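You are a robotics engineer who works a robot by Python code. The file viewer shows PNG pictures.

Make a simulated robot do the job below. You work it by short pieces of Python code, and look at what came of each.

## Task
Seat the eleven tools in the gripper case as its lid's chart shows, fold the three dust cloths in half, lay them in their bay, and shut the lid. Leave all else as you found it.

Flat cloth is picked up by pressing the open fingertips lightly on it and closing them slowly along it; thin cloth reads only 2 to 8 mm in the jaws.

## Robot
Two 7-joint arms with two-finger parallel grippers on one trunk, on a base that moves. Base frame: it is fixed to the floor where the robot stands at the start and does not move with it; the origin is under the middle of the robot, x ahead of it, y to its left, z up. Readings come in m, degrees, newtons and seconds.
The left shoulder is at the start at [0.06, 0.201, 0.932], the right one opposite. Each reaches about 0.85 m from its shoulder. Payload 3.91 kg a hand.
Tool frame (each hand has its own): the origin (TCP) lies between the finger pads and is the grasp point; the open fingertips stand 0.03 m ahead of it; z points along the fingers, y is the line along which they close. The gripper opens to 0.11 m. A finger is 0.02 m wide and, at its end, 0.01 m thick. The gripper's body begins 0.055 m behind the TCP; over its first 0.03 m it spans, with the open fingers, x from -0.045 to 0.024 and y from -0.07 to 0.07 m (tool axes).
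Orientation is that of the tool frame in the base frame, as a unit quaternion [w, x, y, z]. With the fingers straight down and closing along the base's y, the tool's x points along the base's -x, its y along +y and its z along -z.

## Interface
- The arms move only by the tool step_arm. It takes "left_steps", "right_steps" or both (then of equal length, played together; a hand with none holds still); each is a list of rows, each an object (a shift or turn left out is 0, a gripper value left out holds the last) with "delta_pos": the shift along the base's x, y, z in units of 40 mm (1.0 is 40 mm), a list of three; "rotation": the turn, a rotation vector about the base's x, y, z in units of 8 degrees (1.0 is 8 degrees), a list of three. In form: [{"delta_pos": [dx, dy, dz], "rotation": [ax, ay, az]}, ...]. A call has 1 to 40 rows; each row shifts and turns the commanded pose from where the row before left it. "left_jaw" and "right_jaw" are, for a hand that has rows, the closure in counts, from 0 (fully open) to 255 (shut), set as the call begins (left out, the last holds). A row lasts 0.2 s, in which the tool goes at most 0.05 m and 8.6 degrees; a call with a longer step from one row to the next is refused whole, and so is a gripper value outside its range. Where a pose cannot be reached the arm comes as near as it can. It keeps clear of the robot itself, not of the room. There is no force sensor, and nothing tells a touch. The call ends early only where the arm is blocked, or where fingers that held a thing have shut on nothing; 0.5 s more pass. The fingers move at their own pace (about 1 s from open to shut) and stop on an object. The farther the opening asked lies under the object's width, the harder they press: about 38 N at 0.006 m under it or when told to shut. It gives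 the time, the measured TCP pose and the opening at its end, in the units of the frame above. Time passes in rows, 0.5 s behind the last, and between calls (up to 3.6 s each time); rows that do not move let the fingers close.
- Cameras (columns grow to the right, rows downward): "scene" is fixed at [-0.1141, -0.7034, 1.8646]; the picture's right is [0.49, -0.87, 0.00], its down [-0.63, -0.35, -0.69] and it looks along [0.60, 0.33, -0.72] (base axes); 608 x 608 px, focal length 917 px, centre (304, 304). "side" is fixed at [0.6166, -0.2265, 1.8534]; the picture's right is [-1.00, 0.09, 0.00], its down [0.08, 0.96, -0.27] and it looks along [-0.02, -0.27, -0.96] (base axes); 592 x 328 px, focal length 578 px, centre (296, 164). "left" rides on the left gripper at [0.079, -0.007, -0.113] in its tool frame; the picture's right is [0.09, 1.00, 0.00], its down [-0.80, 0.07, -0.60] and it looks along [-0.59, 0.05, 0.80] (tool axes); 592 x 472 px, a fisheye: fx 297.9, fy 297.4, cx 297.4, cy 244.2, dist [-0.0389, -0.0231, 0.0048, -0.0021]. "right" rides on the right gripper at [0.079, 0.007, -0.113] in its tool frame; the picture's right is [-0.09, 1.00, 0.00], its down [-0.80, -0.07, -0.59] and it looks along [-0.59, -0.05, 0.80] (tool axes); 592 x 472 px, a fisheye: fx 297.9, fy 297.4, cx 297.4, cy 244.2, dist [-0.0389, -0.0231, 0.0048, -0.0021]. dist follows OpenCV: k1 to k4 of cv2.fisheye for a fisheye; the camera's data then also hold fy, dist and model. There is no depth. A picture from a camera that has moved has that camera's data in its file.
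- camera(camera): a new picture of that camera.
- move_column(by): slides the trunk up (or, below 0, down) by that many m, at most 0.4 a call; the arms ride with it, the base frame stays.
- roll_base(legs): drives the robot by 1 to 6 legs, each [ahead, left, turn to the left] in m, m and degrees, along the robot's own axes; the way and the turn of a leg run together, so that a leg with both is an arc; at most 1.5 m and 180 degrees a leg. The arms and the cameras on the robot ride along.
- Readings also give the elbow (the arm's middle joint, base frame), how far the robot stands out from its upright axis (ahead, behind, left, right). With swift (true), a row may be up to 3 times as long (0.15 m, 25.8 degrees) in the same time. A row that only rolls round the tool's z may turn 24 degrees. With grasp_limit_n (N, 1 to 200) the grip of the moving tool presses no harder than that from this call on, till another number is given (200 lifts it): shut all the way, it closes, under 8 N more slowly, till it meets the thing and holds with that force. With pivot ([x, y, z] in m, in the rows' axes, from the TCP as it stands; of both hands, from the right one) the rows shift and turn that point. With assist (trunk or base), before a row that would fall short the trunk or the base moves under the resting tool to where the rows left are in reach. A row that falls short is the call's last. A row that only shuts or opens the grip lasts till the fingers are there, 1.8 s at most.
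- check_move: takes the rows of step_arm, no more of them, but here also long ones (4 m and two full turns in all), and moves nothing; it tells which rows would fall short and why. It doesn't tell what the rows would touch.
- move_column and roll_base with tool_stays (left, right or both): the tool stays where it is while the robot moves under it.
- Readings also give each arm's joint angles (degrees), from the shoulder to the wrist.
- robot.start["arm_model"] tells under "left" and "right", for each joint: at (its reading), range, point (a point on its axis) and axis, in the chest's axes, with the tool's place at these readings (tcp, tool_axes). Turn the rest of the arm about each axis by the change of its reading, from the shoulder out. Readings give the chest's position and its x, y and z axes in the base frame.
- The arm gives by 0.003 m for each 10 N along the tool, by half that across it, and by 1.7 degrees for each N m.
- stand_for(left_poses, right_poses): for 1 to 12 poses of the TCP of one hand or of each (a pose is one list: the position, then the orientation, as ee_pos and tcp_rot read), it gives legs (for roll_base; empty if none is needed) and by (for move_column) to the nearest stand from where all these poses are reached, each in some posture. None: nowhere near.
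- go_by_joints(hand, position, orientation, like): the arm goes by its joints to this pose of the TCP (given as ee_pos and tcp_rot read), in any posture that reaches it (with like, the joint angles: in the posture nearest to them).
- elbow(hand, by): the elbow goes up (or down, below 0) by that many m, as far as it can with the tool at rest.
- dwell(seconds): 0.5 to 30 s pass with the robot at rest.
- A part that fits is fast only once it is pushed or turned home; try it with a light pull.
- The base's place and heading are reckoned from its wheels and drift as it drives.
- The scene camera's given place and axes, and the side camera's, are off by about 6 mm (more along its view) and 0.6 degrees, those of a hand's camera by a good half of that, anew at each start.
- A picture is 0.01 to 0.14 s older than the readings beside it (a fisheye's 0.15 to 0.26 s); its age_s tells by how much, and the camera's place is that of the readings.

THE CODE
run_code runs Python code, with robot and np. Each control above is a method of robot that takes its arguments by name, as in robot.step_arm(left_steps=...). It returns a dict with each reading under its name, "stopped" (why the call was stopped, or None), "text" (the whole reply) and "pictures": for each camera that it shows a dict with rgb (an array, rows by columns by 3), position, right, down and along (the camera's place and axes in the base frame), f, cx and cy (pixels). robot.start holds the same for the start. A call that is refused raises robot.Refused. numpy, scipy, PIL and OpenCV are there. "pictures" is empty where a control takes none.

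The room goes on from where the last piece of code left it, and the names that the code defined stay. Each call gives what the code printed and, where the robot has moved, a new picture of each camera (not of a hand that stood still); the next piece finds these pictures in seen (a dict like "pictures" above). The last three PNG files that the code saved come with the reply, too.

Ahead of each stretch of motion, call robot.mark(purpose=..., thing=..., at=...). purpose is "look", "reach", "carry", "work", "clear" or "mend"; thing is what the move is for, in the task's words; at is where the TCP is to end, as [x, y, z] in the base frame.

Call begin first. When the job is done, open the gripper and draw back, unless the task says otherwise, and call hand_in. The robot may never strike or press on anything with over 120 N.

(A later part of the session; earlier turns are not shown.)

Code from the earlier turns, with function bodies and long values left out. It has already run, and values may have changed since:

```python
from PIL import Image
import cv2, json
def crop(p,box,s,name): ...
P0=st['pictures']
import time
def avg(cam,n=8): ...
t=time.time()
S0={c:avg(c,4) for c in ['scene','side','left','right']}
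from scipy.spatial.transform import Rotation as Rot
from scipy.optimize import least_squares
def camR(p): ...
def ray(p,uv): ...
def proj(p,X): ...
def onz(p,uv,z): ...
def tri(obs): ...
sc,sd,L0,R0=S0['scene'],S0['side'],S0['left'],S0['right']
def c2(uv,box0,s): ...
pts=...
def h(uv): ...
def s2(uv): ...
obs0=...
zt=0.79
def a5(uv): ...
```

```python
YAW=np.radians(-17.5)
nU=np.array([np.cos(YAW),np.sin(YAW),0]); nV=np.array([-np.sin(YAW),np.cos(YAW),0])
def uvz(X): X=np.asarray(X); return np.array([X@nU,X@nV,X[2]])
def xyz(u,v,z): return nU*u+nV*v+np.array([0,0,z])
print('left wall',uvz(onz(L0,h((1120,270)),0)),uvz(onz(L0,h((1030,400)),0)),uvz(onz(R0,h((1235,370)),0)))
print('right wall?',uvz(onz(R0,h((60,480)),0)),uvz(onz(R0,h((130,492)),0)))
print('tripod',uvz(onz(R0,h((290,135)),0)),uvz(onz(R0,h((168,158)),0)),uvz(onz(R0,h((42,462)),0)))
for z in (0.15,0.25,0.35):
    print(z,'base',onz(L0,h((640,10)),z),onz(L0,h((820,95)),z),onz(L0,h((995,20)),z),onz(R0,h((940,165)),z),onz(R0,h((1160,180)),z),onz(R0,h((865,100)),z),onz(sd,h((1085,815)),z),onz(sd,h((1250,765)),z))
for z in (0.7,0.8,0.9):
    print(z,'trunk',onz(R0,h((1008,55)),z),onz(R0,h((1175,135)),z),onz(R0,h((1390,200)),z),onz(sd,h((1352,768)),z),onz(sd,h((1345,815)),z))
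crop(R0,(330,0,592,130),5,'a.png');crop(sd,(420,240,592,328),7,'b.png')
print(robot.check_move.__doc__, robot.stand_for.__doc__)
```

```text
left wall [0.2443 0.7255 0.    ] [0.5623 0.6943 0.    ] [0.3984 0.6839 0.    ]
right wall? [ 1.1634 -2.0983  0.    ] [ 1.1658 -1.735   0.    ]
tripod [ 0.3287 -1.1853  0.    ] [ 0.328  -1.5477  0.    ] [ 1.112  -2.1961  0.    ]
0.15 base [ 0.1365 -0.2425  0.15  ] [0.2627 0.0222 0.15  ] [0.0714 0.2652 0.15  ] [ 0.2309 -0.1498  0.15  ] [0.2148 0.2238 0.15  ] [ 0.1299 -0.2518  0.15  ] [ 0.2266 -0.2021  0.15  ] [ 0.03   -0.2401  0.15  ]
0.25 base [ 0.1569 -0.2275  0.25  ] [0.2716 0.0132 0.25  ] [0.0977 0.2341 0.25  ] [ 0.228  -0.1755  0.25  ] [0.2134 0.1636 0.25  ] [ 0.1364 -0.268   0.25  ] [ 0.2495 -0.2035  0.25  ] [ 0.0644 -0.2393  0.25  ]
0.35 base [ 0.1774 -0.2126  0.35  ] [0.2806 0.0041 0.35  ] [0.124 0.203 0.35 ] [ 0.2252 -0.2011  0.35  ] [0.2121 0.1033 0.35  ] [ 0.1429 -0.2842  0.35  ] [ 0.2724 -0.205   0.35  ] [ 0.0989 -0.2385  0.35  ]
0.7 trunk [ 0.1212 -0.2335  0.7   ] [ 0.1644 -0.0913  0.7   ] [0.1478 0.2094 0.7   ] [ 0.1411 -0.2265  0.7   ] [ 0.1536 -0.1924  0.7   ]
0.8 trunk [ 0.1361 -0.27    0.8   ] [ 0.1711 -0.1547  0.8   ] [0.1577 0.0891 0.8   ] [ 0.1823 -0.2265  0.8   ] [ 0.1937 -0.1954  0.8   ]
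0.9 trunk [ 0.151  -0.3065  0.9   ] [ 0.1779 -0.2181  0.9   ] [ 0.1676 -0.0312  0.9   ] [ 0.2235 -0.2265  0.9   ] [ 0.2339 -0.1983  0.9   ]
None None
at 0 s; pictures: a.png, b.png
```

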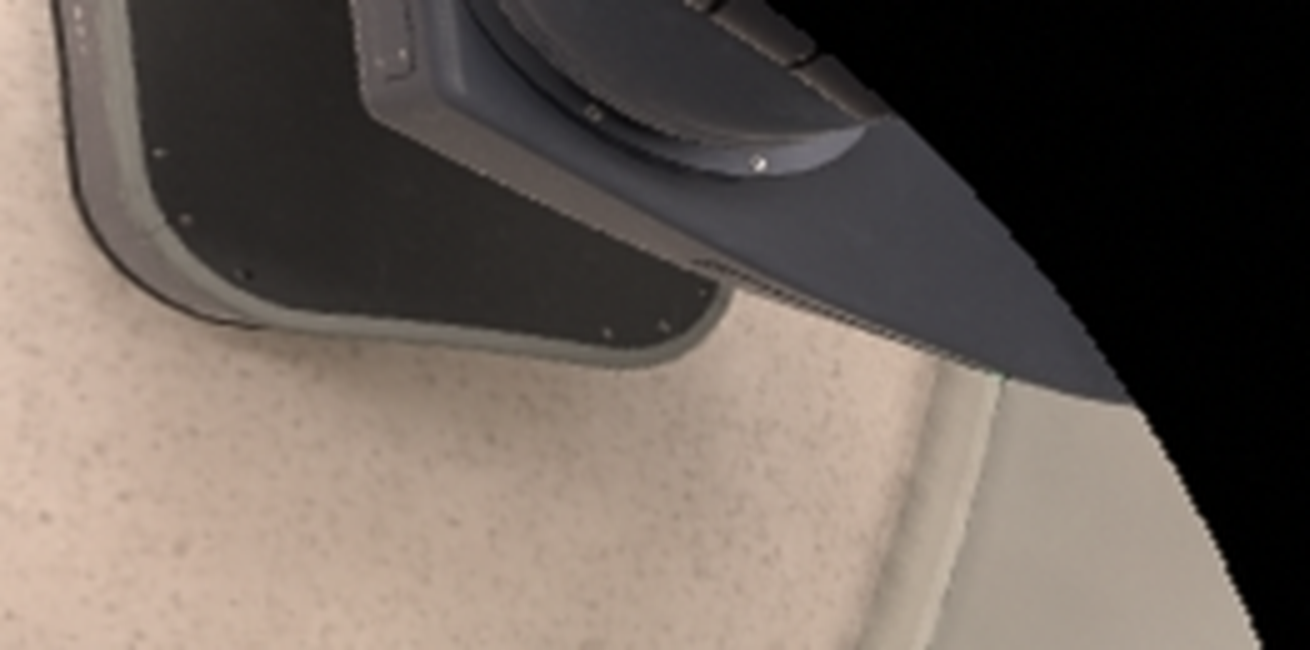

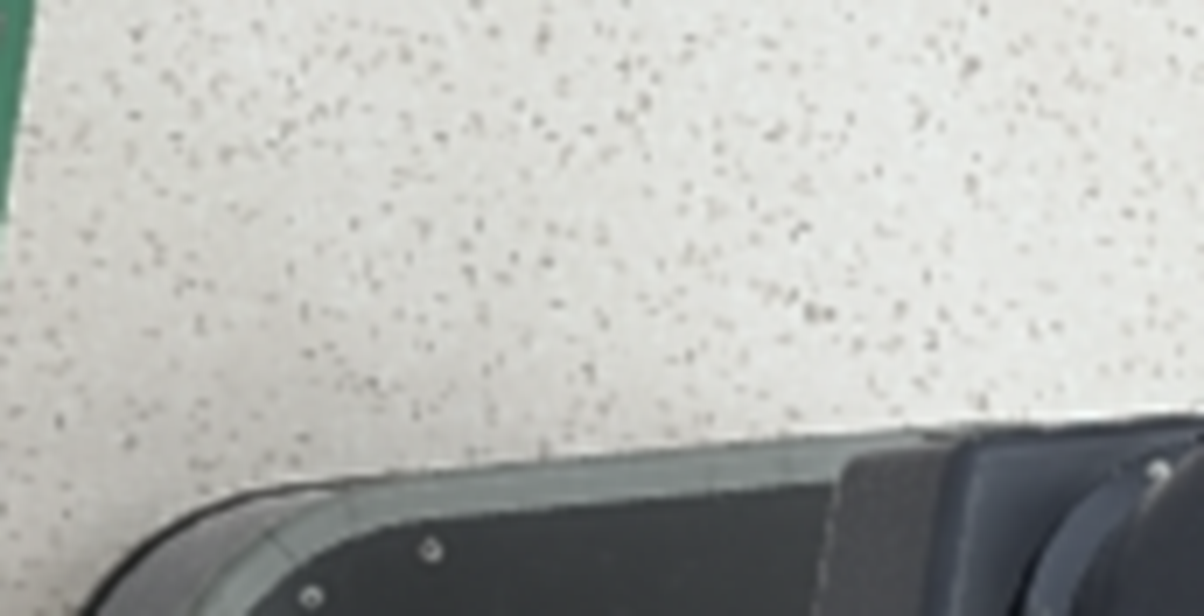

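```python
print('crossbar corner',*tri([(R0,c2((372,112),(330,0),5)),(sd,c2((845,462),(420,240),7))]))
print('crossbar top corner',*tri([(R0,c2((445,100),(330,0),5)),(sd,c2((965,440),(420,240),7))]))
AM=robot.start['arm_model']
def fk(hand,q,all=False):
    m=AM[hand]; Rm=np.eye(3); t=np.zeros(3); pts=[]
    for i in range(7):
        a=np.array(m['axis'][i]); a=a/np.linalg.norm(a); p=np.array(m['point'][i])
        pts.append(Rm@p+t)
        Ri=Rot.from_rotvec(a*np.radians(q[i]-m['at'][i])).as_matrix()
        t=t+Rm@(p-Ri@p); Rm=Rm@Ri
    P=Rm@np.array(m['tcp'])+t; A=Rm@np.array(m['tool_axes']).T
    return (P,A,pts) if all else (P,A)
def Rz(d): return Rot.from_euler('z',d,degrees=True).as_matrix()
RDOWN=np.diag([-1.,1,-1])
def Rtool(yaw,tilt=0,side=0):
    # yaw: table frame heading of the camera's look (0 = toward the wall); tilt: fingers lean along that heading; side: lean about tool x
    return Rz(np.degrees(YAW)+yaw)@Rot.from_euler('y',-tilt,degrees=True).as_matrix()@Rot.from_euler('x',side,degrees=True).as_matrix()@RDOWN
def ik(hand,P,A,q0,chestP,chestR,w=2e-4):
    Pl=chestR.T@(P-chestP); Al=chestR.T@A; rg=np.array(AM[hand]['range'])
    def f(q):
        p,a=fk(hand,q); return np.r_[p-Pl,0.2*Rot.from_matrix(a@Al.T).as_rotvec(),w*np.radians(q-q0)]
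    r=least_squares(f,np.clip(q0,rg[:,0]+.1,rg[:,1]-.1),bounds=(rg[:,0],rg[:,1]))
    return r.x,np.linalg.norm(r.fun[:6])
cP=xyz(0.285,0.21,1.132); cR=Rz(-17.5-55)
for name,(u,v,z,yaw,tl) in {'or_l':(1.097,.451,.86,30,18),'w1':(1.066,.417,.84,-85,0),'w1b':(1.066,.417,.84,95,0),'w2':(1.073,.373,.84,25,0),'purple':(1.094,.307,.825,0,0),'gold':(.946,.481,.84,0,0),'goldh':(.902,-.138,.84,0,0),'o1':(.842,.02,.86,-90,18),'o2':(.842,-.03,.86,90,0),'w2h':(.79,-.03,.84,90,0),'via':(.85,.2,.95,0,0)}.items():
    q,e=ik('left',xyz(u,v,z),Rtool(yaw,tl),np.array([40,60,0,40,0,80,0.]),cP,cR); print(name,np.round(q),round(e,4))
print(robot.stand_for(left_poses=[list(xyz(1.094,.307,.825))+[0,0,1,0],list(xyz(.902,-.138,.84))+[0,0,1,0]]))
```

```text
crossbar corner [ 0.1229 -0.2253  0.6711] [array([-2. ,  2.2]), array([3.5, 1.7])]
crossbar top corner [ 0.1256 -0.2288  0.7552] [array([-1.8,  2.1]), array([3.2, 1.3])]
or_l [ 61.  54. -17.  54.   3.  37.  16.] 0.0
w1 [ 71.  59.   8.  43. -17.  60. -92.] 0.0
w1b [ 60.  60. -23.  43.  15.  60.  76.] 0.0
w2 [ 60.  59. -12.  44.   2.  59.  15.] 0.0
purple [56. 65. -8. 36. -4. 62. -1.] 0.0
gold [ 75.  44.  -5.  76.  -0.  40. -24.] 0.0
goldh [  7.  73. -15.  47.  -6.  57.  48.] 0.0
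o1 [ 40.  45.  15. 101. -34.  21. -38.] 0.0
o2 [-12.  62. -45.  86.  31.  41. 109.] 0.0
w2h [-18.  64. -46.  94.  38.  34. 107.] 0.0
via [ 28.  22. -14. 110. -16.  37.  26.] 0.0
{'stopped': None, 'text': 'legs: [[0.525, -0.075, 0.0], [0.0, 0.0, -30.0]]\nby: 0.2', 'legs': [[0.525, -0.075, 0.0], [0.0, 0.0, -30.0]], 'by': 0.2, 'pictures': {}}
at 0 s; pictures: scene, side
```

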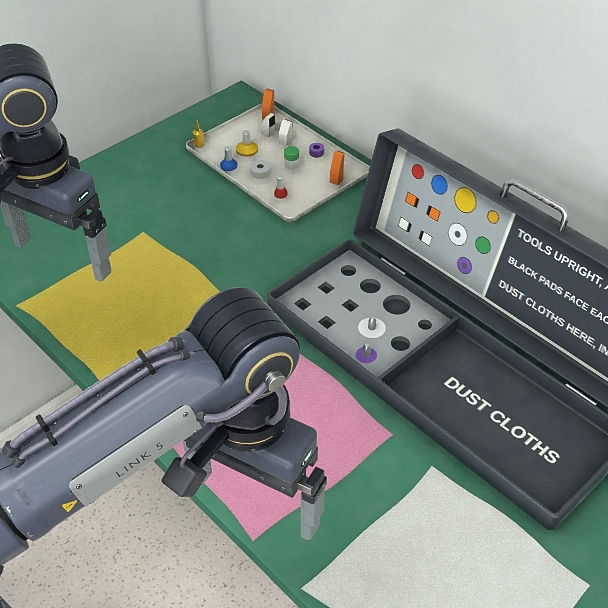

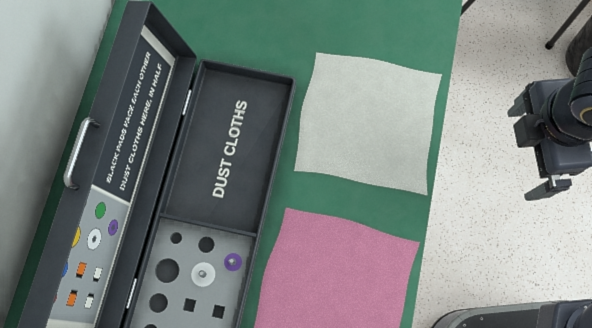

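```python
STATE={}
def upd(r):
    for k,v in r.items():
        if k not in('pictures','text'): STATE[k]=v
    return r
upd(robot.start)
def leg_to(u,v,hd):
    x,y,h0=STATE['robot x, y, heading']; T=xyz(u,v,0); d=(Rz(-h0)@np.array([T[0]-x,T[1]-y,0]))
    th=np.degrees(YAW)+hd-h0; t=np.radians(th); s=1 if abs(t)<1e-6 else (t/2)/np.sin(t/2)
    d=Rz(-th/2)@d*s
    return [float(round(d[0],4)),float(round(d[1],4)),float(round(th,2))]
robot.mark(purpose='reach',thing='tools on the tray',at=[float(a) for a in xyz(0.41,-0.21,1.34)])
r=upd(robot.move_column(by=0.2)); print(r['text'])
lg=leg_to(0.21,0.19,-55); print(lg)
r=upd(robot.roll_base(legs=[lg])); print(r['text'])
print(uvz(STATE['robot x, y, heading'][:2]+[0]))
```

```text
time_s: 2.8
left_ee_pos: [0.4411, -0.0699, 1.3397]
left_tcp_rot: [-0.001, 0.0, 1.0, 0.001]
left_gripper_width: 0.11
left_joint angles: [-47.7, 45.7, -4.7, 33.3, -12.1, 114.8, 40.2]
left_elbow: [0.223, 0.114, 1.415]
right_ee_pos: [0.2791, -0.434, 1.3138]
right_tcp_rot: [-0.002, 0.001, 1.0, 0.001]
right_gripper_width: 0.11
right_joint angles: [25.9, -10.0, 3.6, 79.2, -18.3, 102.4, -27.5]
right_elbow: [0.007, -0.292, 1.454]
trunk travel left (down, up): [-0.576, 0.014]
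robot x, y, heading: [-0.0004, -0.0063, 0.2]
stands out: [0.5, 0.29, 0.3, 0.5]
chest position: [0.0016, -0.0014, 1.1319]
chest axes: [[1.0, 0.0, -0.0014], [0.0, 1.0, 0.0012], [0.0014, -0.0012, 1.0]]
[0.1443, 0.2703, -72.7]
time_s: 6.5
left_ee_pos: [0.3048, -0.3251, 1.3404]
left_tcp_rot: [0.0, 0.604, 0.797, 0.002]
left_gripper_width: 0.11
left_joint angles: [-47.7, 45.7, -4.7, 33.2, -12.1, 114.9, 40.2]
left_elbow: [0.423, -0.066, 1.415]
right_ee_pos: [-0.089, -0.2674, 1.3147]
right_tcp_rot: [0.0, 0.604, 0.797, 0.001]
right_gripper_width: 0.11
right_joint angles: [25.9, -10.1, 3.6, 79.2, -18.3, 102.5, -27.5]
right_elbow: [-0.026, 0.033, 1.454]
trunk travel left (down, up): [-0.576, 0.014]
robot x, y, heading: [0.2495, 0.1228, -74.1]
stands out: [0.49, 0.29, 0.3, 0.5]
chest position: [0.2519, 0.1161, 1.1319]
chest axes: [[0.2711, -0.9625, -0.0011], [0.9625, 0.2711, 0.0013], [-0.0009, -0.0014, 1.0]]
cut short: leg 1
[0.201  0.1921 0.    ]
at 6 s; pictures: scene, right, left, side
```

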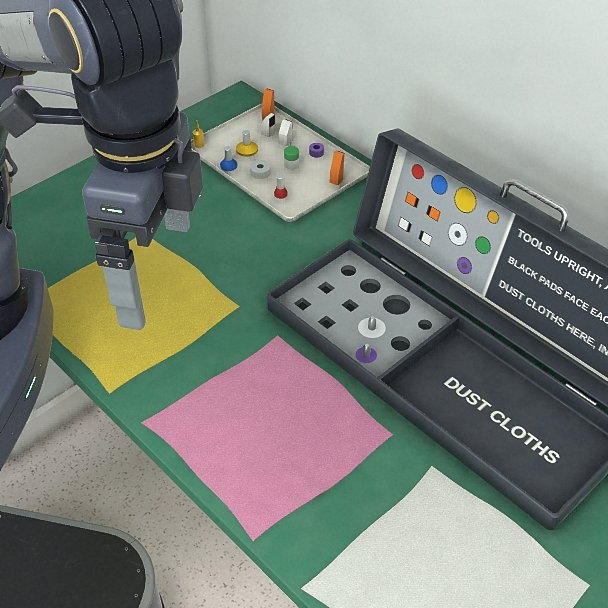

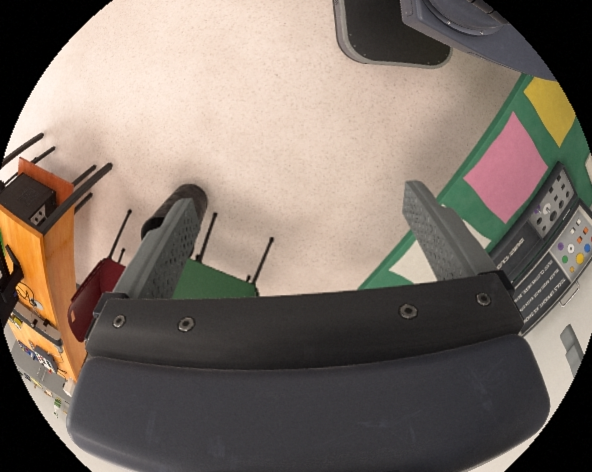

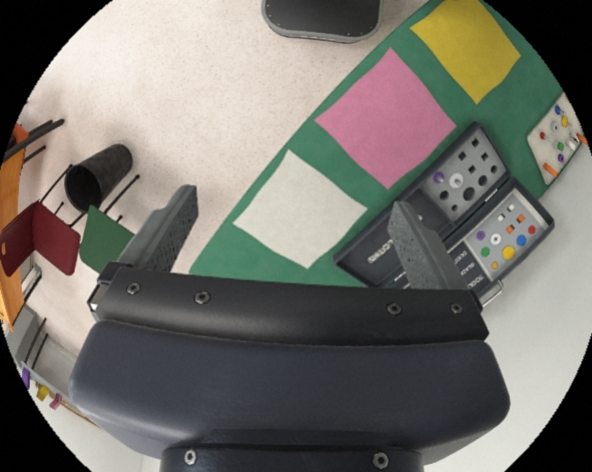

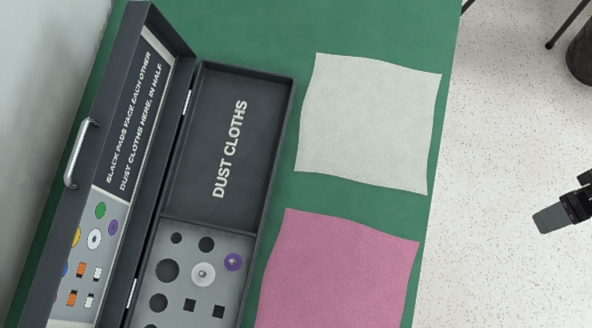

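```python
print({k:v for k,v in r.items() if k not in('pictures','text')})
S1={c:avg(c,3) for c in ['scene','side','left','right']}
crop(S1['scene'],(0,230,200,608),3.2,'a.png');crop(S1['left'],(230,0,592,260),4,'b.png');crop(S1['right'],(310,0,592,200),5,'c.png')
```

```text
{'stopped': None, 'time_s': 6.5, 'left_ee_pos': [0.3048, -0.3251, 1.3404], 'left_tcp_rot': [0.0, 0.604, 0.797, 0.002], 'left_gripper_width': 0.11, 'left_joint angles': [-47.7, 45.7, -4.7, 33.2, -12.1, 114.9, 40.2], 'left_elbow': [0.423, -0.066, 1.415], 'right_ee_pos': [-0.089, -0.2674, 1.3147], 'right_tcp_rot': [0.0, 0.604, 0.797, 0.001], 'right_gripper_width': 0.11, 'right_joint angles': [25.9, -10.1, 3.6, 79.2, -18.3, 102.5, -27.5], 'right_elbow': [-0.026, 0.033, 1.454], 'trunk travel left (down, up)': [-0.576, 0.014], 'robot x, y, heading': [0.2495, 0.1228, -74.1], 'stands out': [0.49, 0.29, 0.3, 0.5], 'chest position': [0.2519, 0.1161, 1.1319], 'chest axes': [[0.2711, -0.9625, -0.0011], [0.9625, 0.2711, 0.0013], [-0.0009, -0.0014, 1.0]], 'cut short': 'leg 1'}
at 6 s; pictures: a.png, b.png, c.png
```

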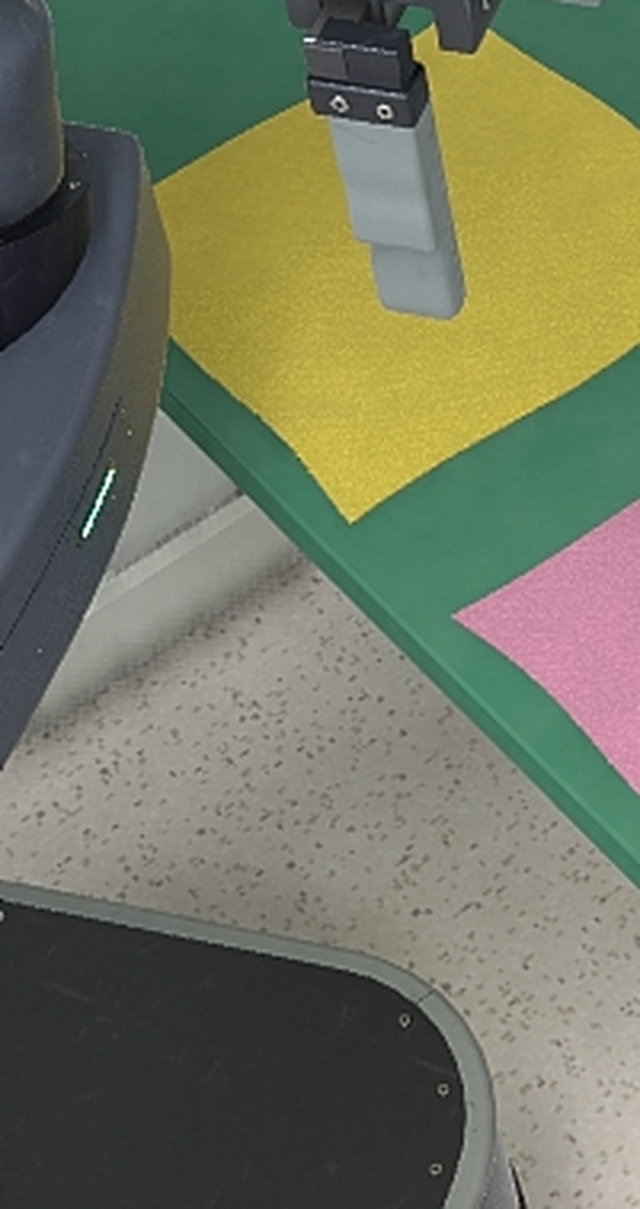

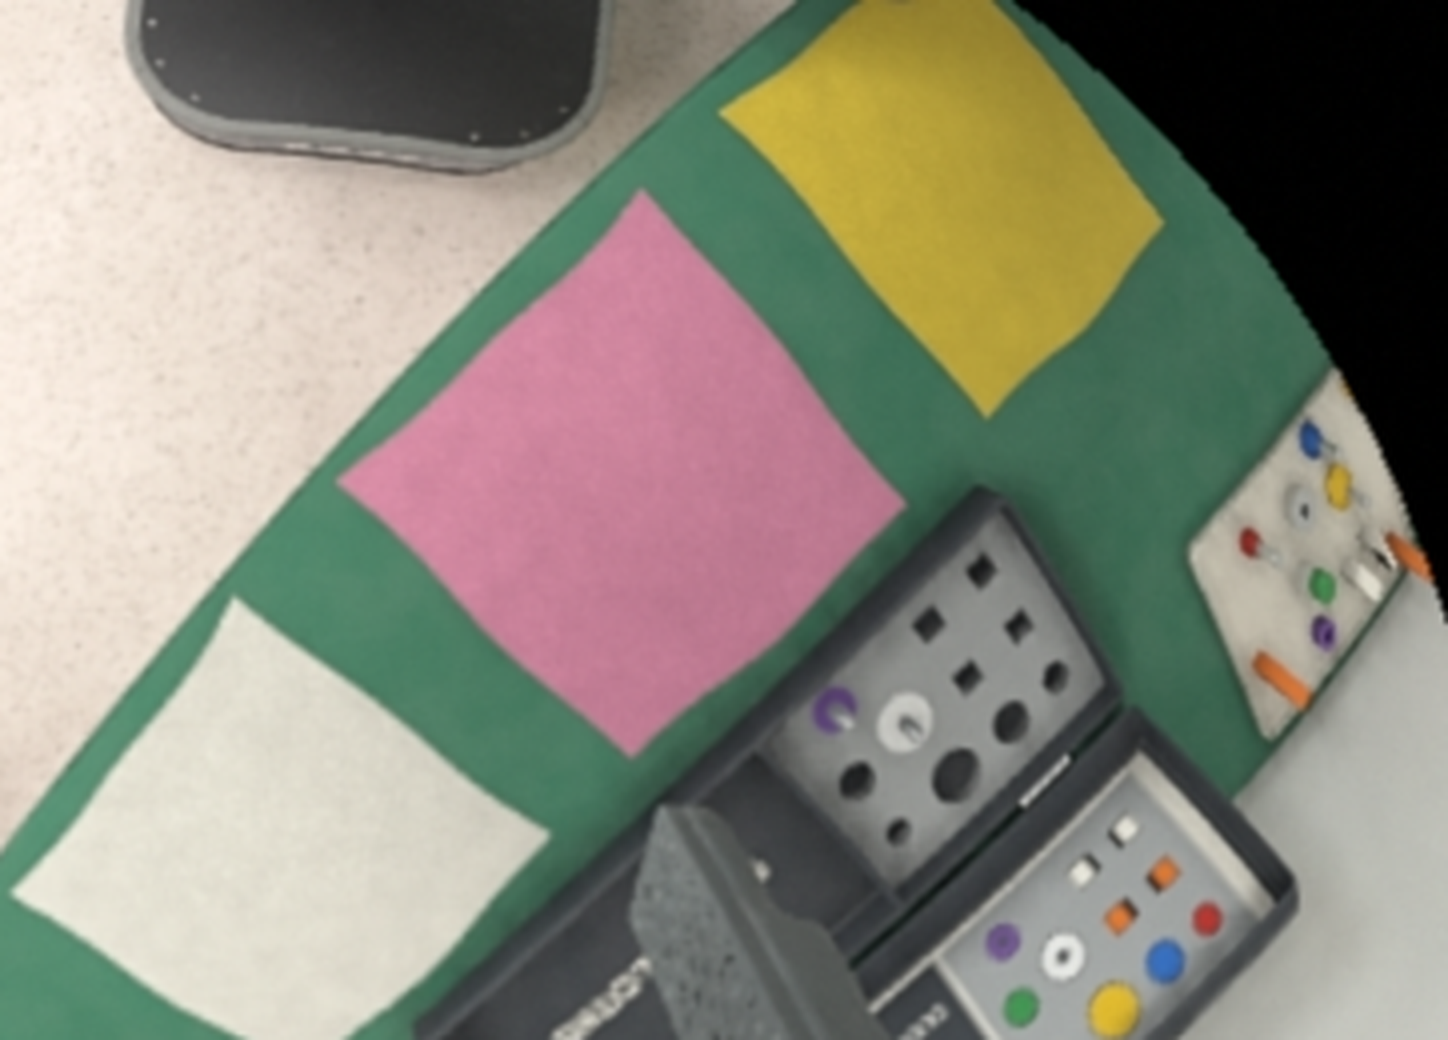

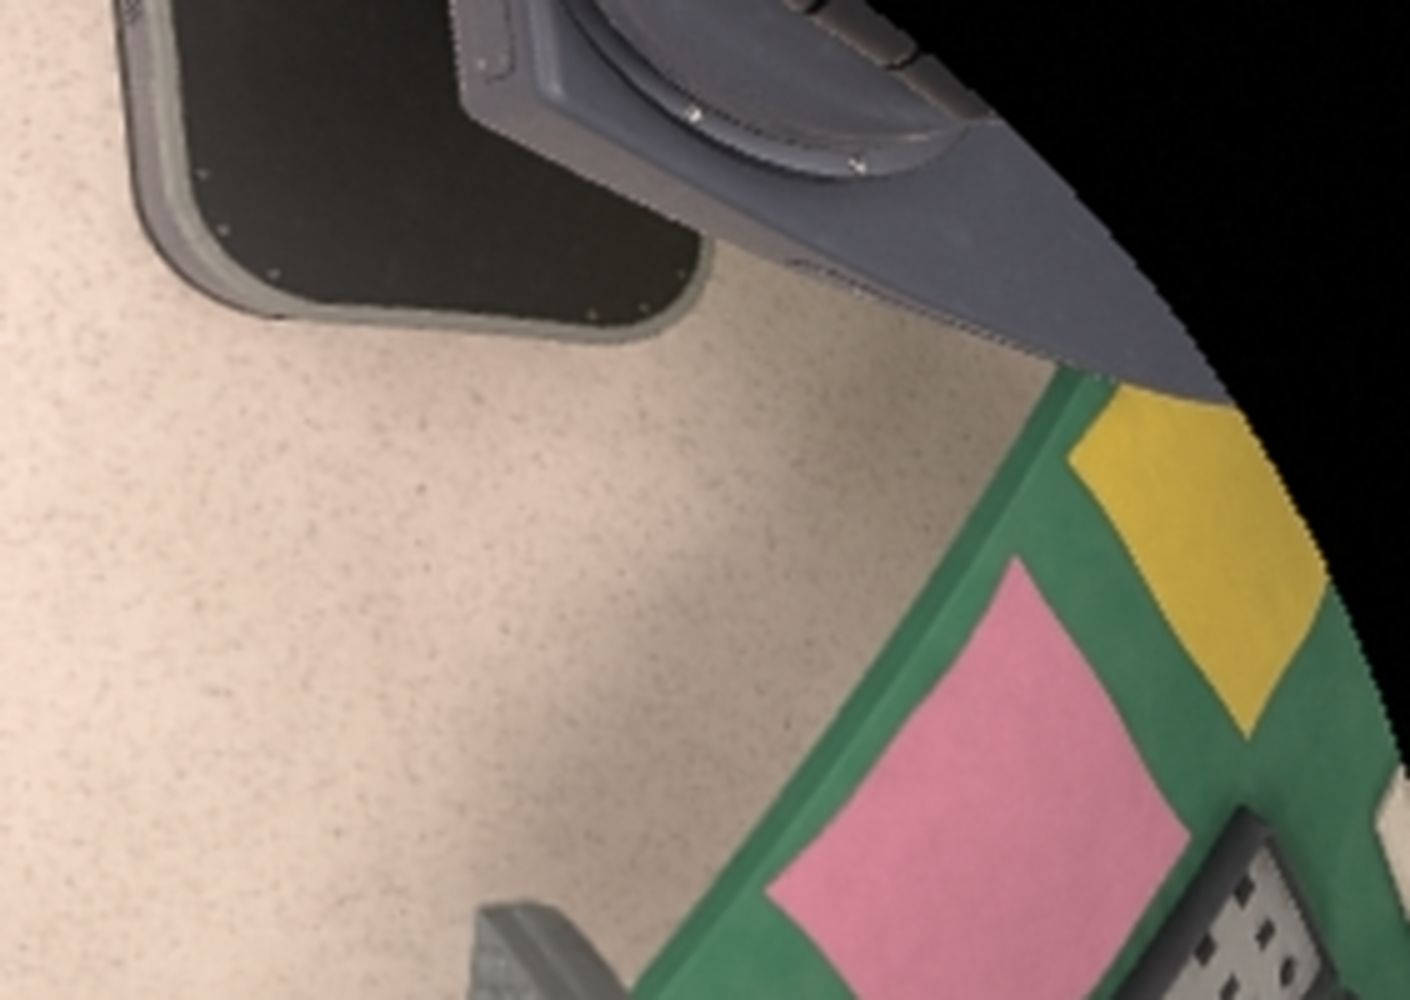

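```python
cP=np.array(STATE['chest position']); cR=np.array(STATE['chest axes']).T
print(cR@[1,0,0]); 
cR=Rz(STATE['robot x, y, heading'][2])
def rob(X): X=np.asarray(X); Y=cR.T@(X-cP); Y[2]=X[2]; return Y
p=S1['scene']
for uv in [(140,135),(170,270),(165,390),(130,520),(90,610),(40,700),(0,765)]:
    o,d=ray(p,c2(uv,(0,230),3.2)); o=rob(o); d=cR.T@d; t=(0.125-o[0])/d[0]; print(uv,o+t*d)
for uv in [(0,470),(0,508),(0,607),(100,528),(158,590)]: print(uv,rob(onz(p,uv,0.77)),rob(onz(p,uv,0.28)))
L1=S1['left']
def b4(uv): return c2(uv,(230,0),4)
for k,uv in {'w_fl':(551,834),'w_nl':(234,596),'w_nr':(10,891),'p_fr':(631,758),'p_nr':(336,481),'p_nl':(642,188),'p_fl':(907,504),'y_nr':(719,113),'y_fr':(988,419),'y_fl':(1165,222)}.items(): print(k,onz(L1,b4(uv),0.795),uvz(onz(L1,b4(uv),0.795)))
```

```text
[ 0.2711 -0.9625 -0.0011]
(140, 135) [0.125  0.2326 0.9664]
(170, 270) [0.125  0.226  0.8867]
(165, 390) [0.125  0.1962 0.8367]
(130, 520) [0.125  0.1428 0.8064]
(90, 610) [0.125  0.0965 0.799 ]
(40, 700) [0.125  0.0463 0.7999]
(0, 765) [0.125  0.0095 0.8036]
(0, 470) [0.1086 0.0262 0.77  ] [-0.1507  0.2961  0.28  ]
(0, 508) [ 0.1359 -0.0298  0.77  ] [-0.1111  0.2149  0.28  ]
(0, 607) [ 0.1995 -0.1601  0.77  ] [-0.0191  0.0263  0.28  ]
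(100, 528) [ 0.2798 -0.0275  0.77  ] [0.0972 0.2182 0.28  ]
(158, 590) [ 0.3848 -0.0936  0.77  ] [0.2491 0.1226 0.28  ]
w_fl [ 0.5761 -0.5323  0.795 ] [ 0.7095 -0.3345  0.795 ]
w_nl [ 0.3319 -0.4574  0.795 ] [ 0.4541 -0.3364  0.795 ]
w_nr [ 0.2609 -0.6984  0.795 ] [ 0.4588 -0.5876  0.795 ]
p_fr [ 0.5991 -0.4629  0.795 ] [ 0.7106 -0.2613  0.795 ]
p_nr [ 0.3606 -0.3719  0.795 ] [ 0.4557 -0.2463  0.795 ]
p_nl [ 0.4475 -0.1363  0.795 ] [0.4678 0.0046 0.795 ]
p_fl [ 0.6857 -0.2266  0.795 ] [ 0.7221 -0.0099  0.795 ]
y_nr [ 0.4689 -0.0662  0.795 ] [0.4671 0.0779 0.795 ]
y_fr [ 0.7118 -0.1427  0.795 ] [0.7218 0.0779 0.795 ]
y_fl [0.7852 0.0966 0.795 ] [0.7198 0.3282 0.795 ]
at 6 s; pictures: none, as the robot has not moved
```

```python
lg=leg_to(0.285,0.195,-56.6); print(lg)
robot.mark(purpose='reach',thing='tools on the tray',at=[float(a) for a in xyz(0.47,-0.215,1.34)])
r=upd(robot.roll_base(legs=[lg])); print(r['text'])
print(uvz(STATE['robot x, y, heading'][:2]+[0]))
```

```text
[0.0438, 0.0717, 0.0]
time_s: 7.9
left_ee_pos: [0.3854, -0.3489, 1.3401]
left_tcp_rot: [0.0, 0.603, 0.798, 0.001]
left_gripper_width: 0.11
left_joint angles: [-47.6, 45.7, -4.7, 33.2, -12.1, 114.9, 40.2]
left_elbow: [0.503, -0.089, 1.415]
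right_ee_pos: [-0.0086, -0.2915, 1.3147]
right_tcp_rot: [-0.001, 0.604, 0.797, 0.002]
right_gripper_width: 0.11
right_joint angles: [25.8, -10.1, 3.7, 79.1, -18.3, 102.5, -27.4]
right_elbow: [0.053, 0.009, 1.454]
trunk travel left (down, up): [-0.576, 0.014]
robot x, y, heading: [0.3259, 0.0967, -74.1]
stands out: [0.5, 0.29, 0.3, 0.5]
chest position: [0.3315, 0.0928, 1.1319]
chest axes: [[0.272, -0.9623, -0.0017], [0.9623, 0.272, 0.0008], [-0.0003, -0.0019, 1.0]]
[0.2817 0.1902 0.    ]
at 8 s; pictures: scene, right, left, side
```

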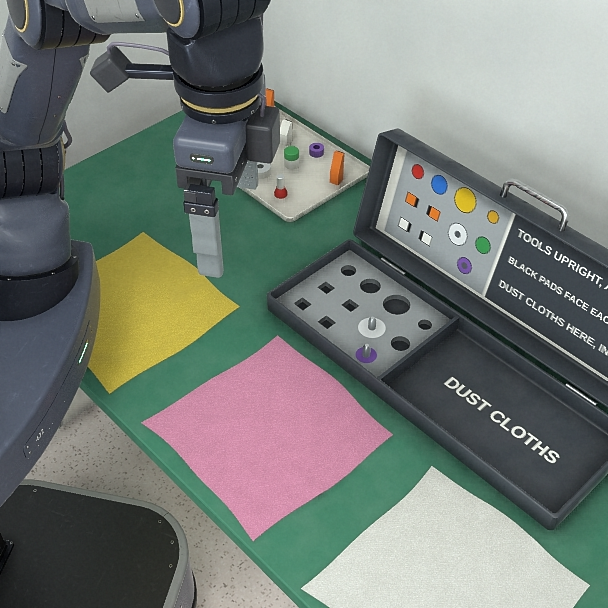

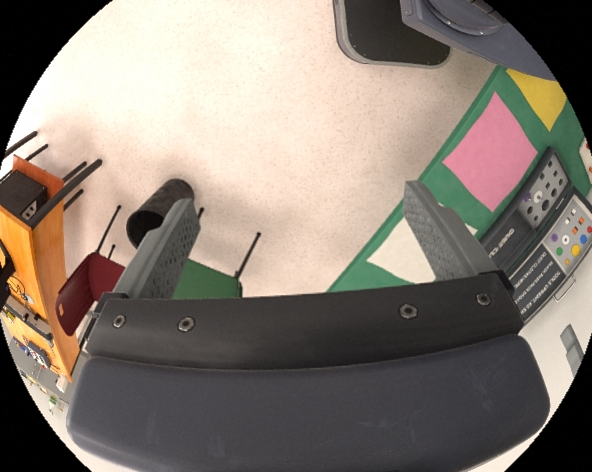

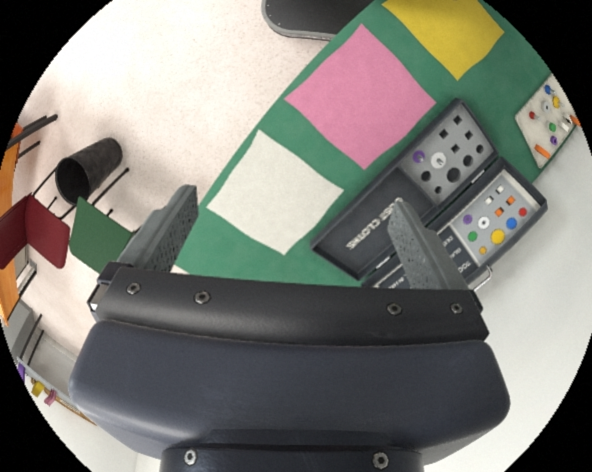

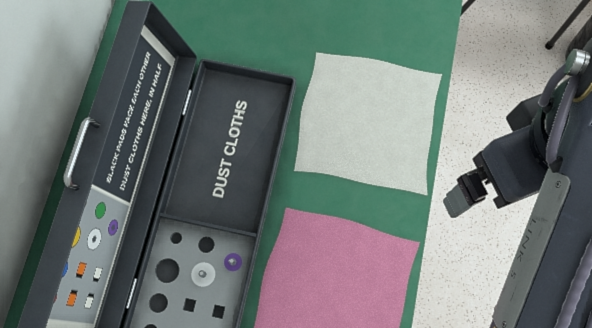

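```python
def pose(hand):
    q=STATE[hand+'_tcp_rot']; return np.array(STATE[hand+'_ee_pos'],float),Rot.from_quat([q[1],q[2],q[3],q[0]]).as_matrix()
SH=[]
def shot(cam='left',n=4,tag=''):
    q=avg(cam,n); q['tag']=tag; q['cam']=cam
    if cam in('left','right'):
        q['P'],q['A']=pose(cam); q['w']=STATE[cam+'_gripper_width']; q['q']=STATE[cam+'_joint angles']
    SH.append(q); return q
S2={c:shot(c,4,'stand') for c in ['scene','side','left','right']}
print(S2['left']['r'], {k:S2['left'][k] for k in ['position','right','down','along']})
def overlay(p,box,s,name,polys=(),marks=(),col=(255,0,0)):
    im=Image.fromarray(p['rgb']).crop(box); im=np.array(im.resize((int(im.width*s),int(im.height*s)),Image.BICUBIC))
    def px(X): return ((proj(p,X)+0.5-np.array(box[:2]))*s-0.5)
    for P in polys: cv2.polylines(im,[np.round(px(np.array(P))*16).astype(np.int32)],False,col,1,cv2.LINE_AA,4)
    for M in marks:
        c=np.round(px(np.array(M))).astype(int); cv2.drawMarker(im,tuple(int(a) for a in c),(0,255,255),cv2.MARKER_CROSS,9,1)
    Image.fromarray(im).save(name)
P,A=pose('left'); off=np.array([0.015,0.014,0])
def rect(x0,x1,y0,y1,z): return [P+off+A@np.array(a) for a in [(x0,y0,z),(x1,y0,z),(x1,y1,z),(x0,y1,z),(x0,y0,z)]]
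polys=[rect(-.045,.024,-.07,.07,-.055),rect(-.01,.01,-.065,-.055,.03),rect(-.07,-.045,-.02,.02,-.085),rect(-.07,-.045,-.02,.02,-.125)]
overlay(S2['scene'],(70,0,330,300),4,'a.png',polys,[P+off+A@np.array([.079,-.007,-.113])])
overlay(S2['side'],(420,30,592,260),5,'b.png',polys,[P+off+A@np.array([.079,-.007,-.113])])
```

```text
{'stopped': None, 'text': 'taken', 'taken': ''} {'position': array([ 0.3569, -0.2762,  1.4529]), 'right': array([0.9345, 0.3559, 0.0002]), 'down': array([ 0.2868, -0.7533,  0.5918]), 'along': array([ 0.2108, -0.5531, -0.8061])}
at 8 s; pictures: a.png, b.png
```

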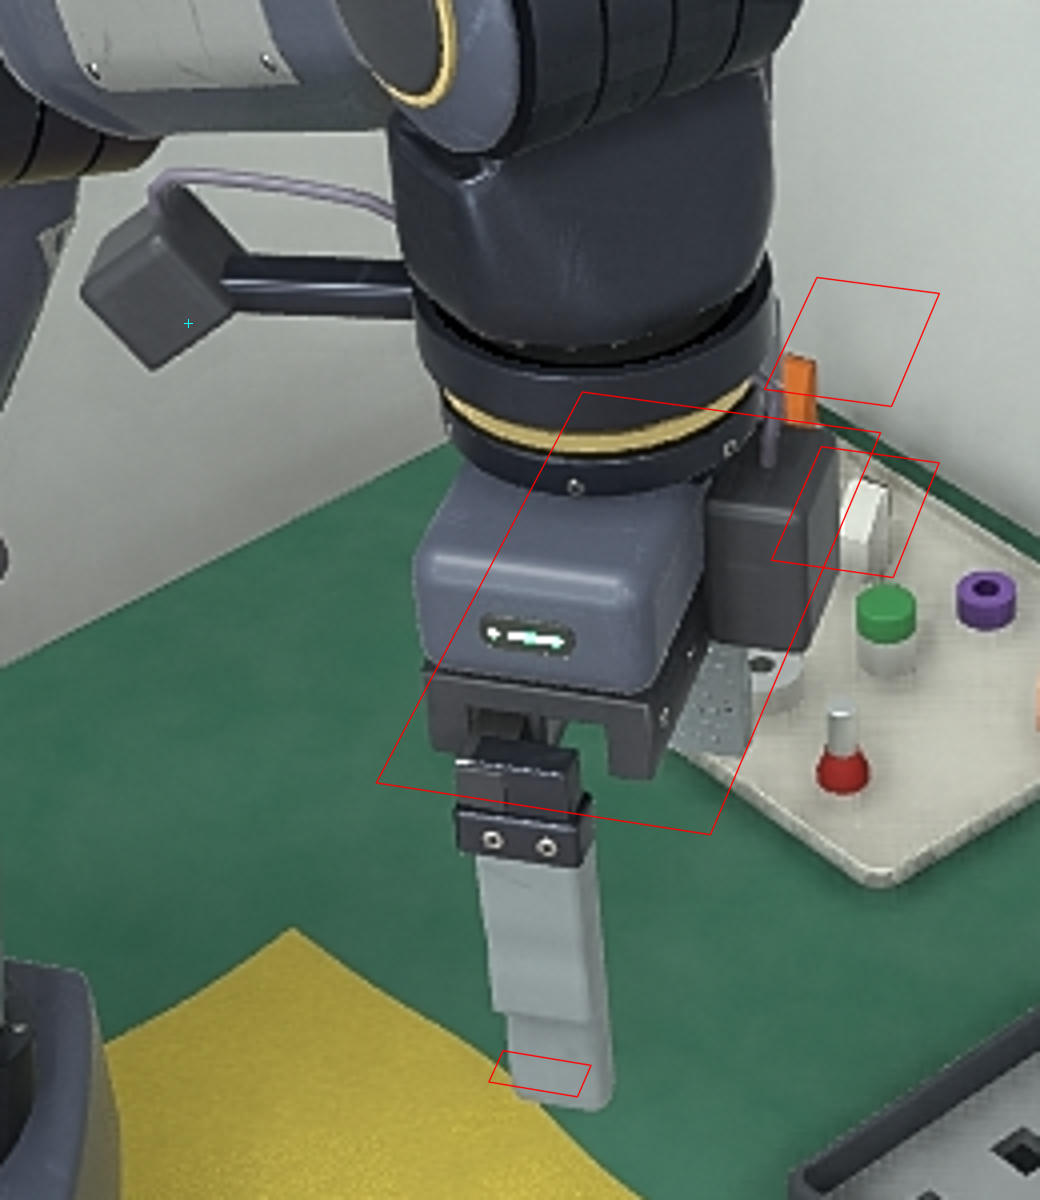

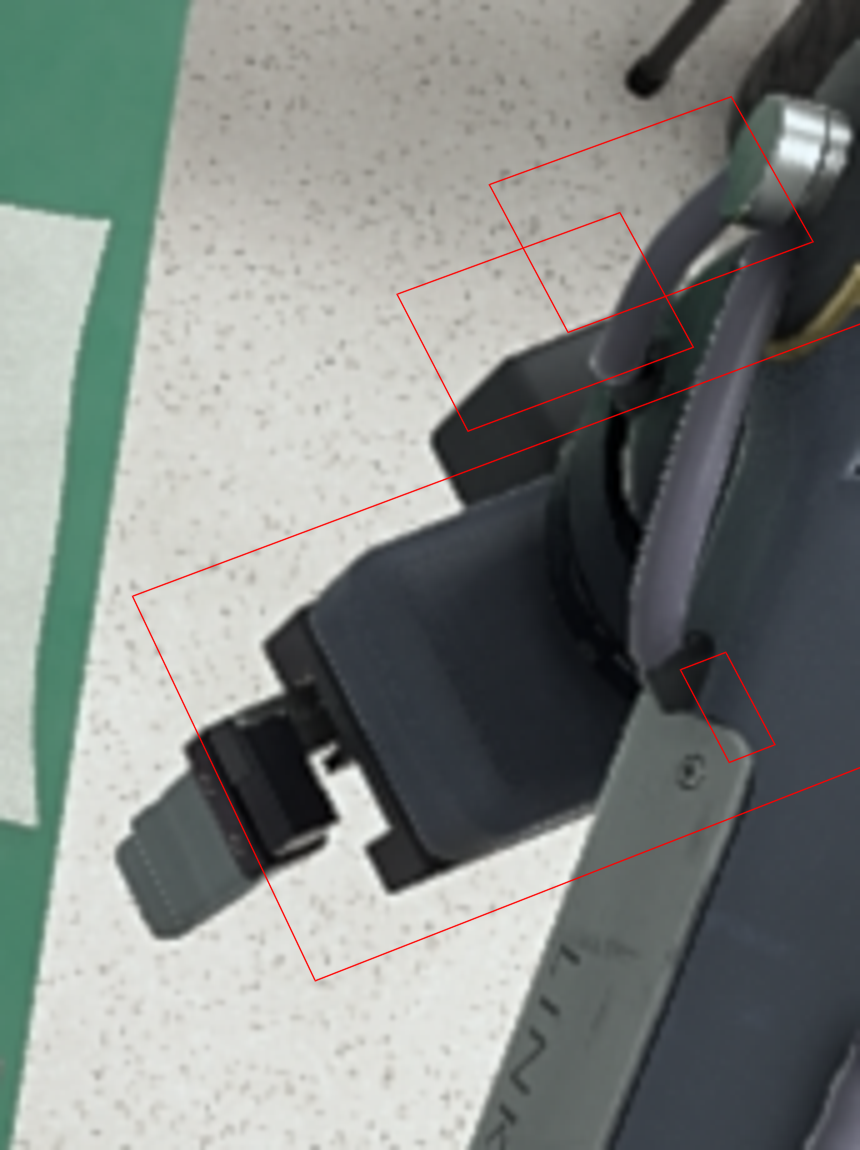

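```python
from scipy.spatial.transform import Slerp
CMD={h_:pose(h_) for h_ in('left','right')}
def dense(P0,A0,wps,blend=0.04,N=40):
    # polyline through waypoints (P,A) with rounded corners; returns dense positions and rotations
    Ps=[np.array(P0,float)]+[np.array(w[0],float) for w in wps]; As=[A0]+[w[1] for w in wps]
    n=len(Ps); sl=Slerp(np.arange(n),Rot.from_matrix(np.array(As))); Pa=np.array(Ps)
    lin=lambda s: np.array([np.interp(s,np.arange(n),Pa[:,k]) for k in range(3)]).T
    Ls=np.maximum(np.linalg.norm(np.diff(Pa,axis=0),axis=1),1e-6)
    s=np.linspace(0,n-1,(n-1)*N*5+1); X=lin(s)
    for i in range(1,n-1):
        b=wps[i-1][2] if len(wps[i-1])>2 else blend
        if b<=0: continue
        a0=min(b/Ls[i-1],0.5 if i>1 else 0.9); a1=min(b/Ls[i],0.5 if i<n-2 else 0.9)
        m=(s>=i-a0)&(s<=i+a1); t=np.where(s[m]<i,0.5*(s[m]-i+a0)/a0,0.5+0.5*(s[m]-i)/a1)[:,None]
        X[m]=(1-t)**2*lin(i-a0)+2*t*(1-t)*Pa[i]+t**2*lin(i+a1)
    return X,sl(s)
def cost(X,R,v,w): 
    return np.r_[0,np.cumsum(np.maximum(np.maximum(np.linalg.norm(np.diff(X,axis=0),axis=1)/v,np.degrees((R[1:]*R[:-1].inv()).magnitude())/w),1e-9))]
def profile(C,n=None,ramp=2.0):
    if n is None: n=int(np.ceil(C+ramp-1e-6)) if C>ramp else max(1,int(np.ceil(2*np.sqrt(C*ramp)-0.5)))
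    t=(np.arange(n)+0.5); vv=np.minimum(1,np.minimum(t,n-t)/ramp); return np.r_[0,np.cumsum(vv)]/vv.sum()
def rows_from(X,R,fr,c):
    idx=np.interp(fr*c[-1],c,np.arange(len(c))); Xi=np.array([np.interp(idx,np.arange(len(c)),X[:,k]) for k in range(3)]).T
    Ri=Slerp(np.arange(len(c)),R)(np.clip(idx,0,len(c)-1))
    dX=np.diff(Xi,axis=0)/0.04; dR=np.degrees((Ri[1:]*Ri[:-1].inv()).as_rotvec())/8
    return [{'delta_pos':[round(float(a),5) for a in x],'rotation':[round(float(a),5) for a in r_]} for x,r_ in zip(dX,dR)]
def plan(hand,wps,v=0.044,w=7.8,blend=0.04,n=None,ramp=2.0):
    X,R=dense(*CMD[hand],wps,blend); c=cost(X,R,v,w); return rows_from(X,R,profile(c[-1],n,ramp),c)
def jaw(width): return int(np.clip(round(255*(1-width/0.11)),0,255))
def report(hand,r):
    P,A=pose(hand); e=P-CMD[hand][0]; er=np.degrees(Rot.from_matrix(A@CMD[hand][1].T).as_rotvec())
    extra={k:v for k,v in r.items() if k not in robot.start and k!='pictures'}
    print(f"{hand} t={r['time_s']} uvz={uvz(P)} err_mm={np.round(uvz(e)*1000,1)} rot={np.round(er,2)} w={STATE[hand+'_gripper_width']} q={STATE[hand+'_joint angles']} chest={STATE['chest position']} stop={r['stopped']} {extra if extra else ''}")
def move(hand,wps,width=None,check=True,hold=0,kw={},**k):
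    rows=plan(hand,wps,**k)+[{'delta_pos':[0,0,0]}]*hold
    if check:
        t=robot.check_move(**{hand+'_steps':rows}); 
        if check=='only': print(len(rows),t['text']); return
        if not all_ok(t): print('CHECK FAILED',t['text']); raise RuntimeError('check')
    a={hand+'_steps':rows,**kw}
    if width is not None: a[hand+'_jaw']=jaw(width)
    r=upd(robot.step_arm(**a)); CMD[hand]=(np.array(wps[-1][0],float),wps[-1][1]); report(hand,r)
    if r['stopped']: raise RuntimeError('stopped: '+str(r['stopped']))
    return r
def W(u,v,z,yaw=0,tilt=0,side=0,b=None): 
    return (xyz(u,v,z),Rtool(yaw,tilt,side))+(() if b is None else (b,))
def mark(purpose,thing,wp): robot.mark(purpose=purpose,thing=thing,at=[round(float(a),4) for a in wp[0]])
w1_=W(0.74,-0.12,1.02,-45)
rows=plan('left',[w1_]); t=robot.check_move(left_steps=rows); print(len(rows),t)
rows=plan('left',[w1_,W(.83,-.05,.90,-10),W(.86,.16,.94,10),W(.96,.28,.93,10)]); t=robot.check_move(left_steps=rows); print(len(rows),t)
t=robot.check_move(left_steps=plan('left',[W(1.2,.45,.85,10)])); print(t)
```

```text
12 {'stopped': None, 'text': 'every row is in reach', 'every row is in reach': '', 'pictures': {}}
25 {'stopped': None, 'text': 'every row is in reach', 'every row is in reach': '', 'pictures': {}}
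{'stopped': None, 'text': 'left hand would fall short: row 25, 26, 27, 28 (row 25: joint 4 at its end (1 is at the shoulder); short by 0.028 m and 2.0 degrees; no clear posture reaches the last pose from here; it does with the base 0.141 m ahead and 0.141 to the left; with assist the robot looks for a place from which the rows are in reach)', 'left hand would fall short': 'row 25, 26, 27, 28 (row 25: joint 4 at its end (1 is at the shoulder); short by 0.028 m and 2.0 degrees; no clear posture reaches the last pose from here; it does with the base 0.141 m ahead and 0.141 to the left; with assist the robot looks for a place from which the rows are in reach)', 'pictures': {}}
at 8 s; pictures: scene, side
```

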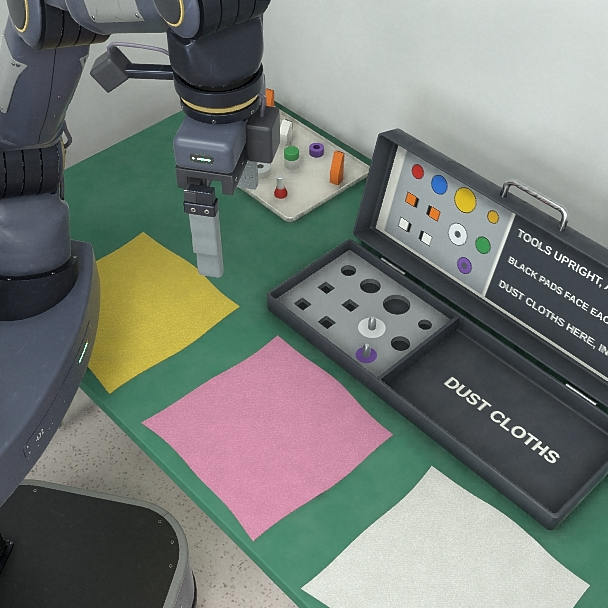

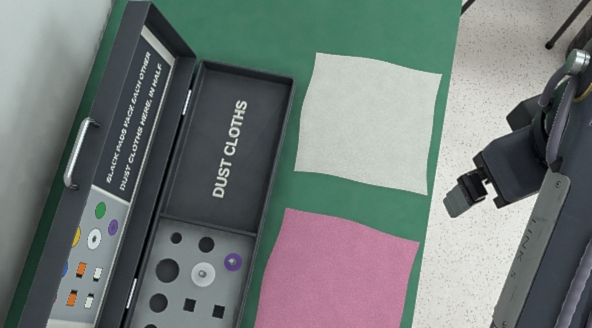

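```python
def all_ok(t): return 'every row is in reach' in t['text']
wp=W(0.78,-0.10,0.97,-45); mark('reach','tools on the tray',W(.96,.28,.93,10))
r=move('left',[wp]); A1=shot('left',4,'case1')
print(A1['position'],A1['P']+A1['A']@np.array([.079,-.007,-.113]))
wp=W(0.845,-0.05,0.895,0)
r=move('left',[wp]); A2=shot('left',4,'case2')
crop(A1,(0,0,592,320),2.6,'a.png');crop(A2,(0,0,592,320),2.6,'b.png')
```

```text
left t=11.8 uvz=[ 0.7798 -0.0978  0.971 ] err_mm=[-0.2  2.2  1. ] rot=[ 0.1  -0.06 -0.17] w=0.11 q=[-6.0, 39.9, -14.9, 91.4, -14.1, 48.4, 15.5] chest=[0.3318, 0.0933, 1.1319] stop=None {"left joints allow a turn about the tool's z of": [210.0, -210.0]}
[ 0.6716 -0.262   1.0836] [ 0.6717 -0.261   1.0841]
left t=13.8 uvz=[ 0.8448 -0.0472  0.8967] err_mm=[-0.2  2.8  1.7] rot=[-0.03 -0.23  0.01] w=0.11 q=[0.8, 48.0, -24.5, 89.2, -2.1, 39.3, 41.4] chest=[0.332, 0.0932, 1.1319] stop=None {"left joints allow a turn about the tool's z of": [250.0, -170.0]}
at 14 s; pictures: scene, left, side, a.png, b.png
```

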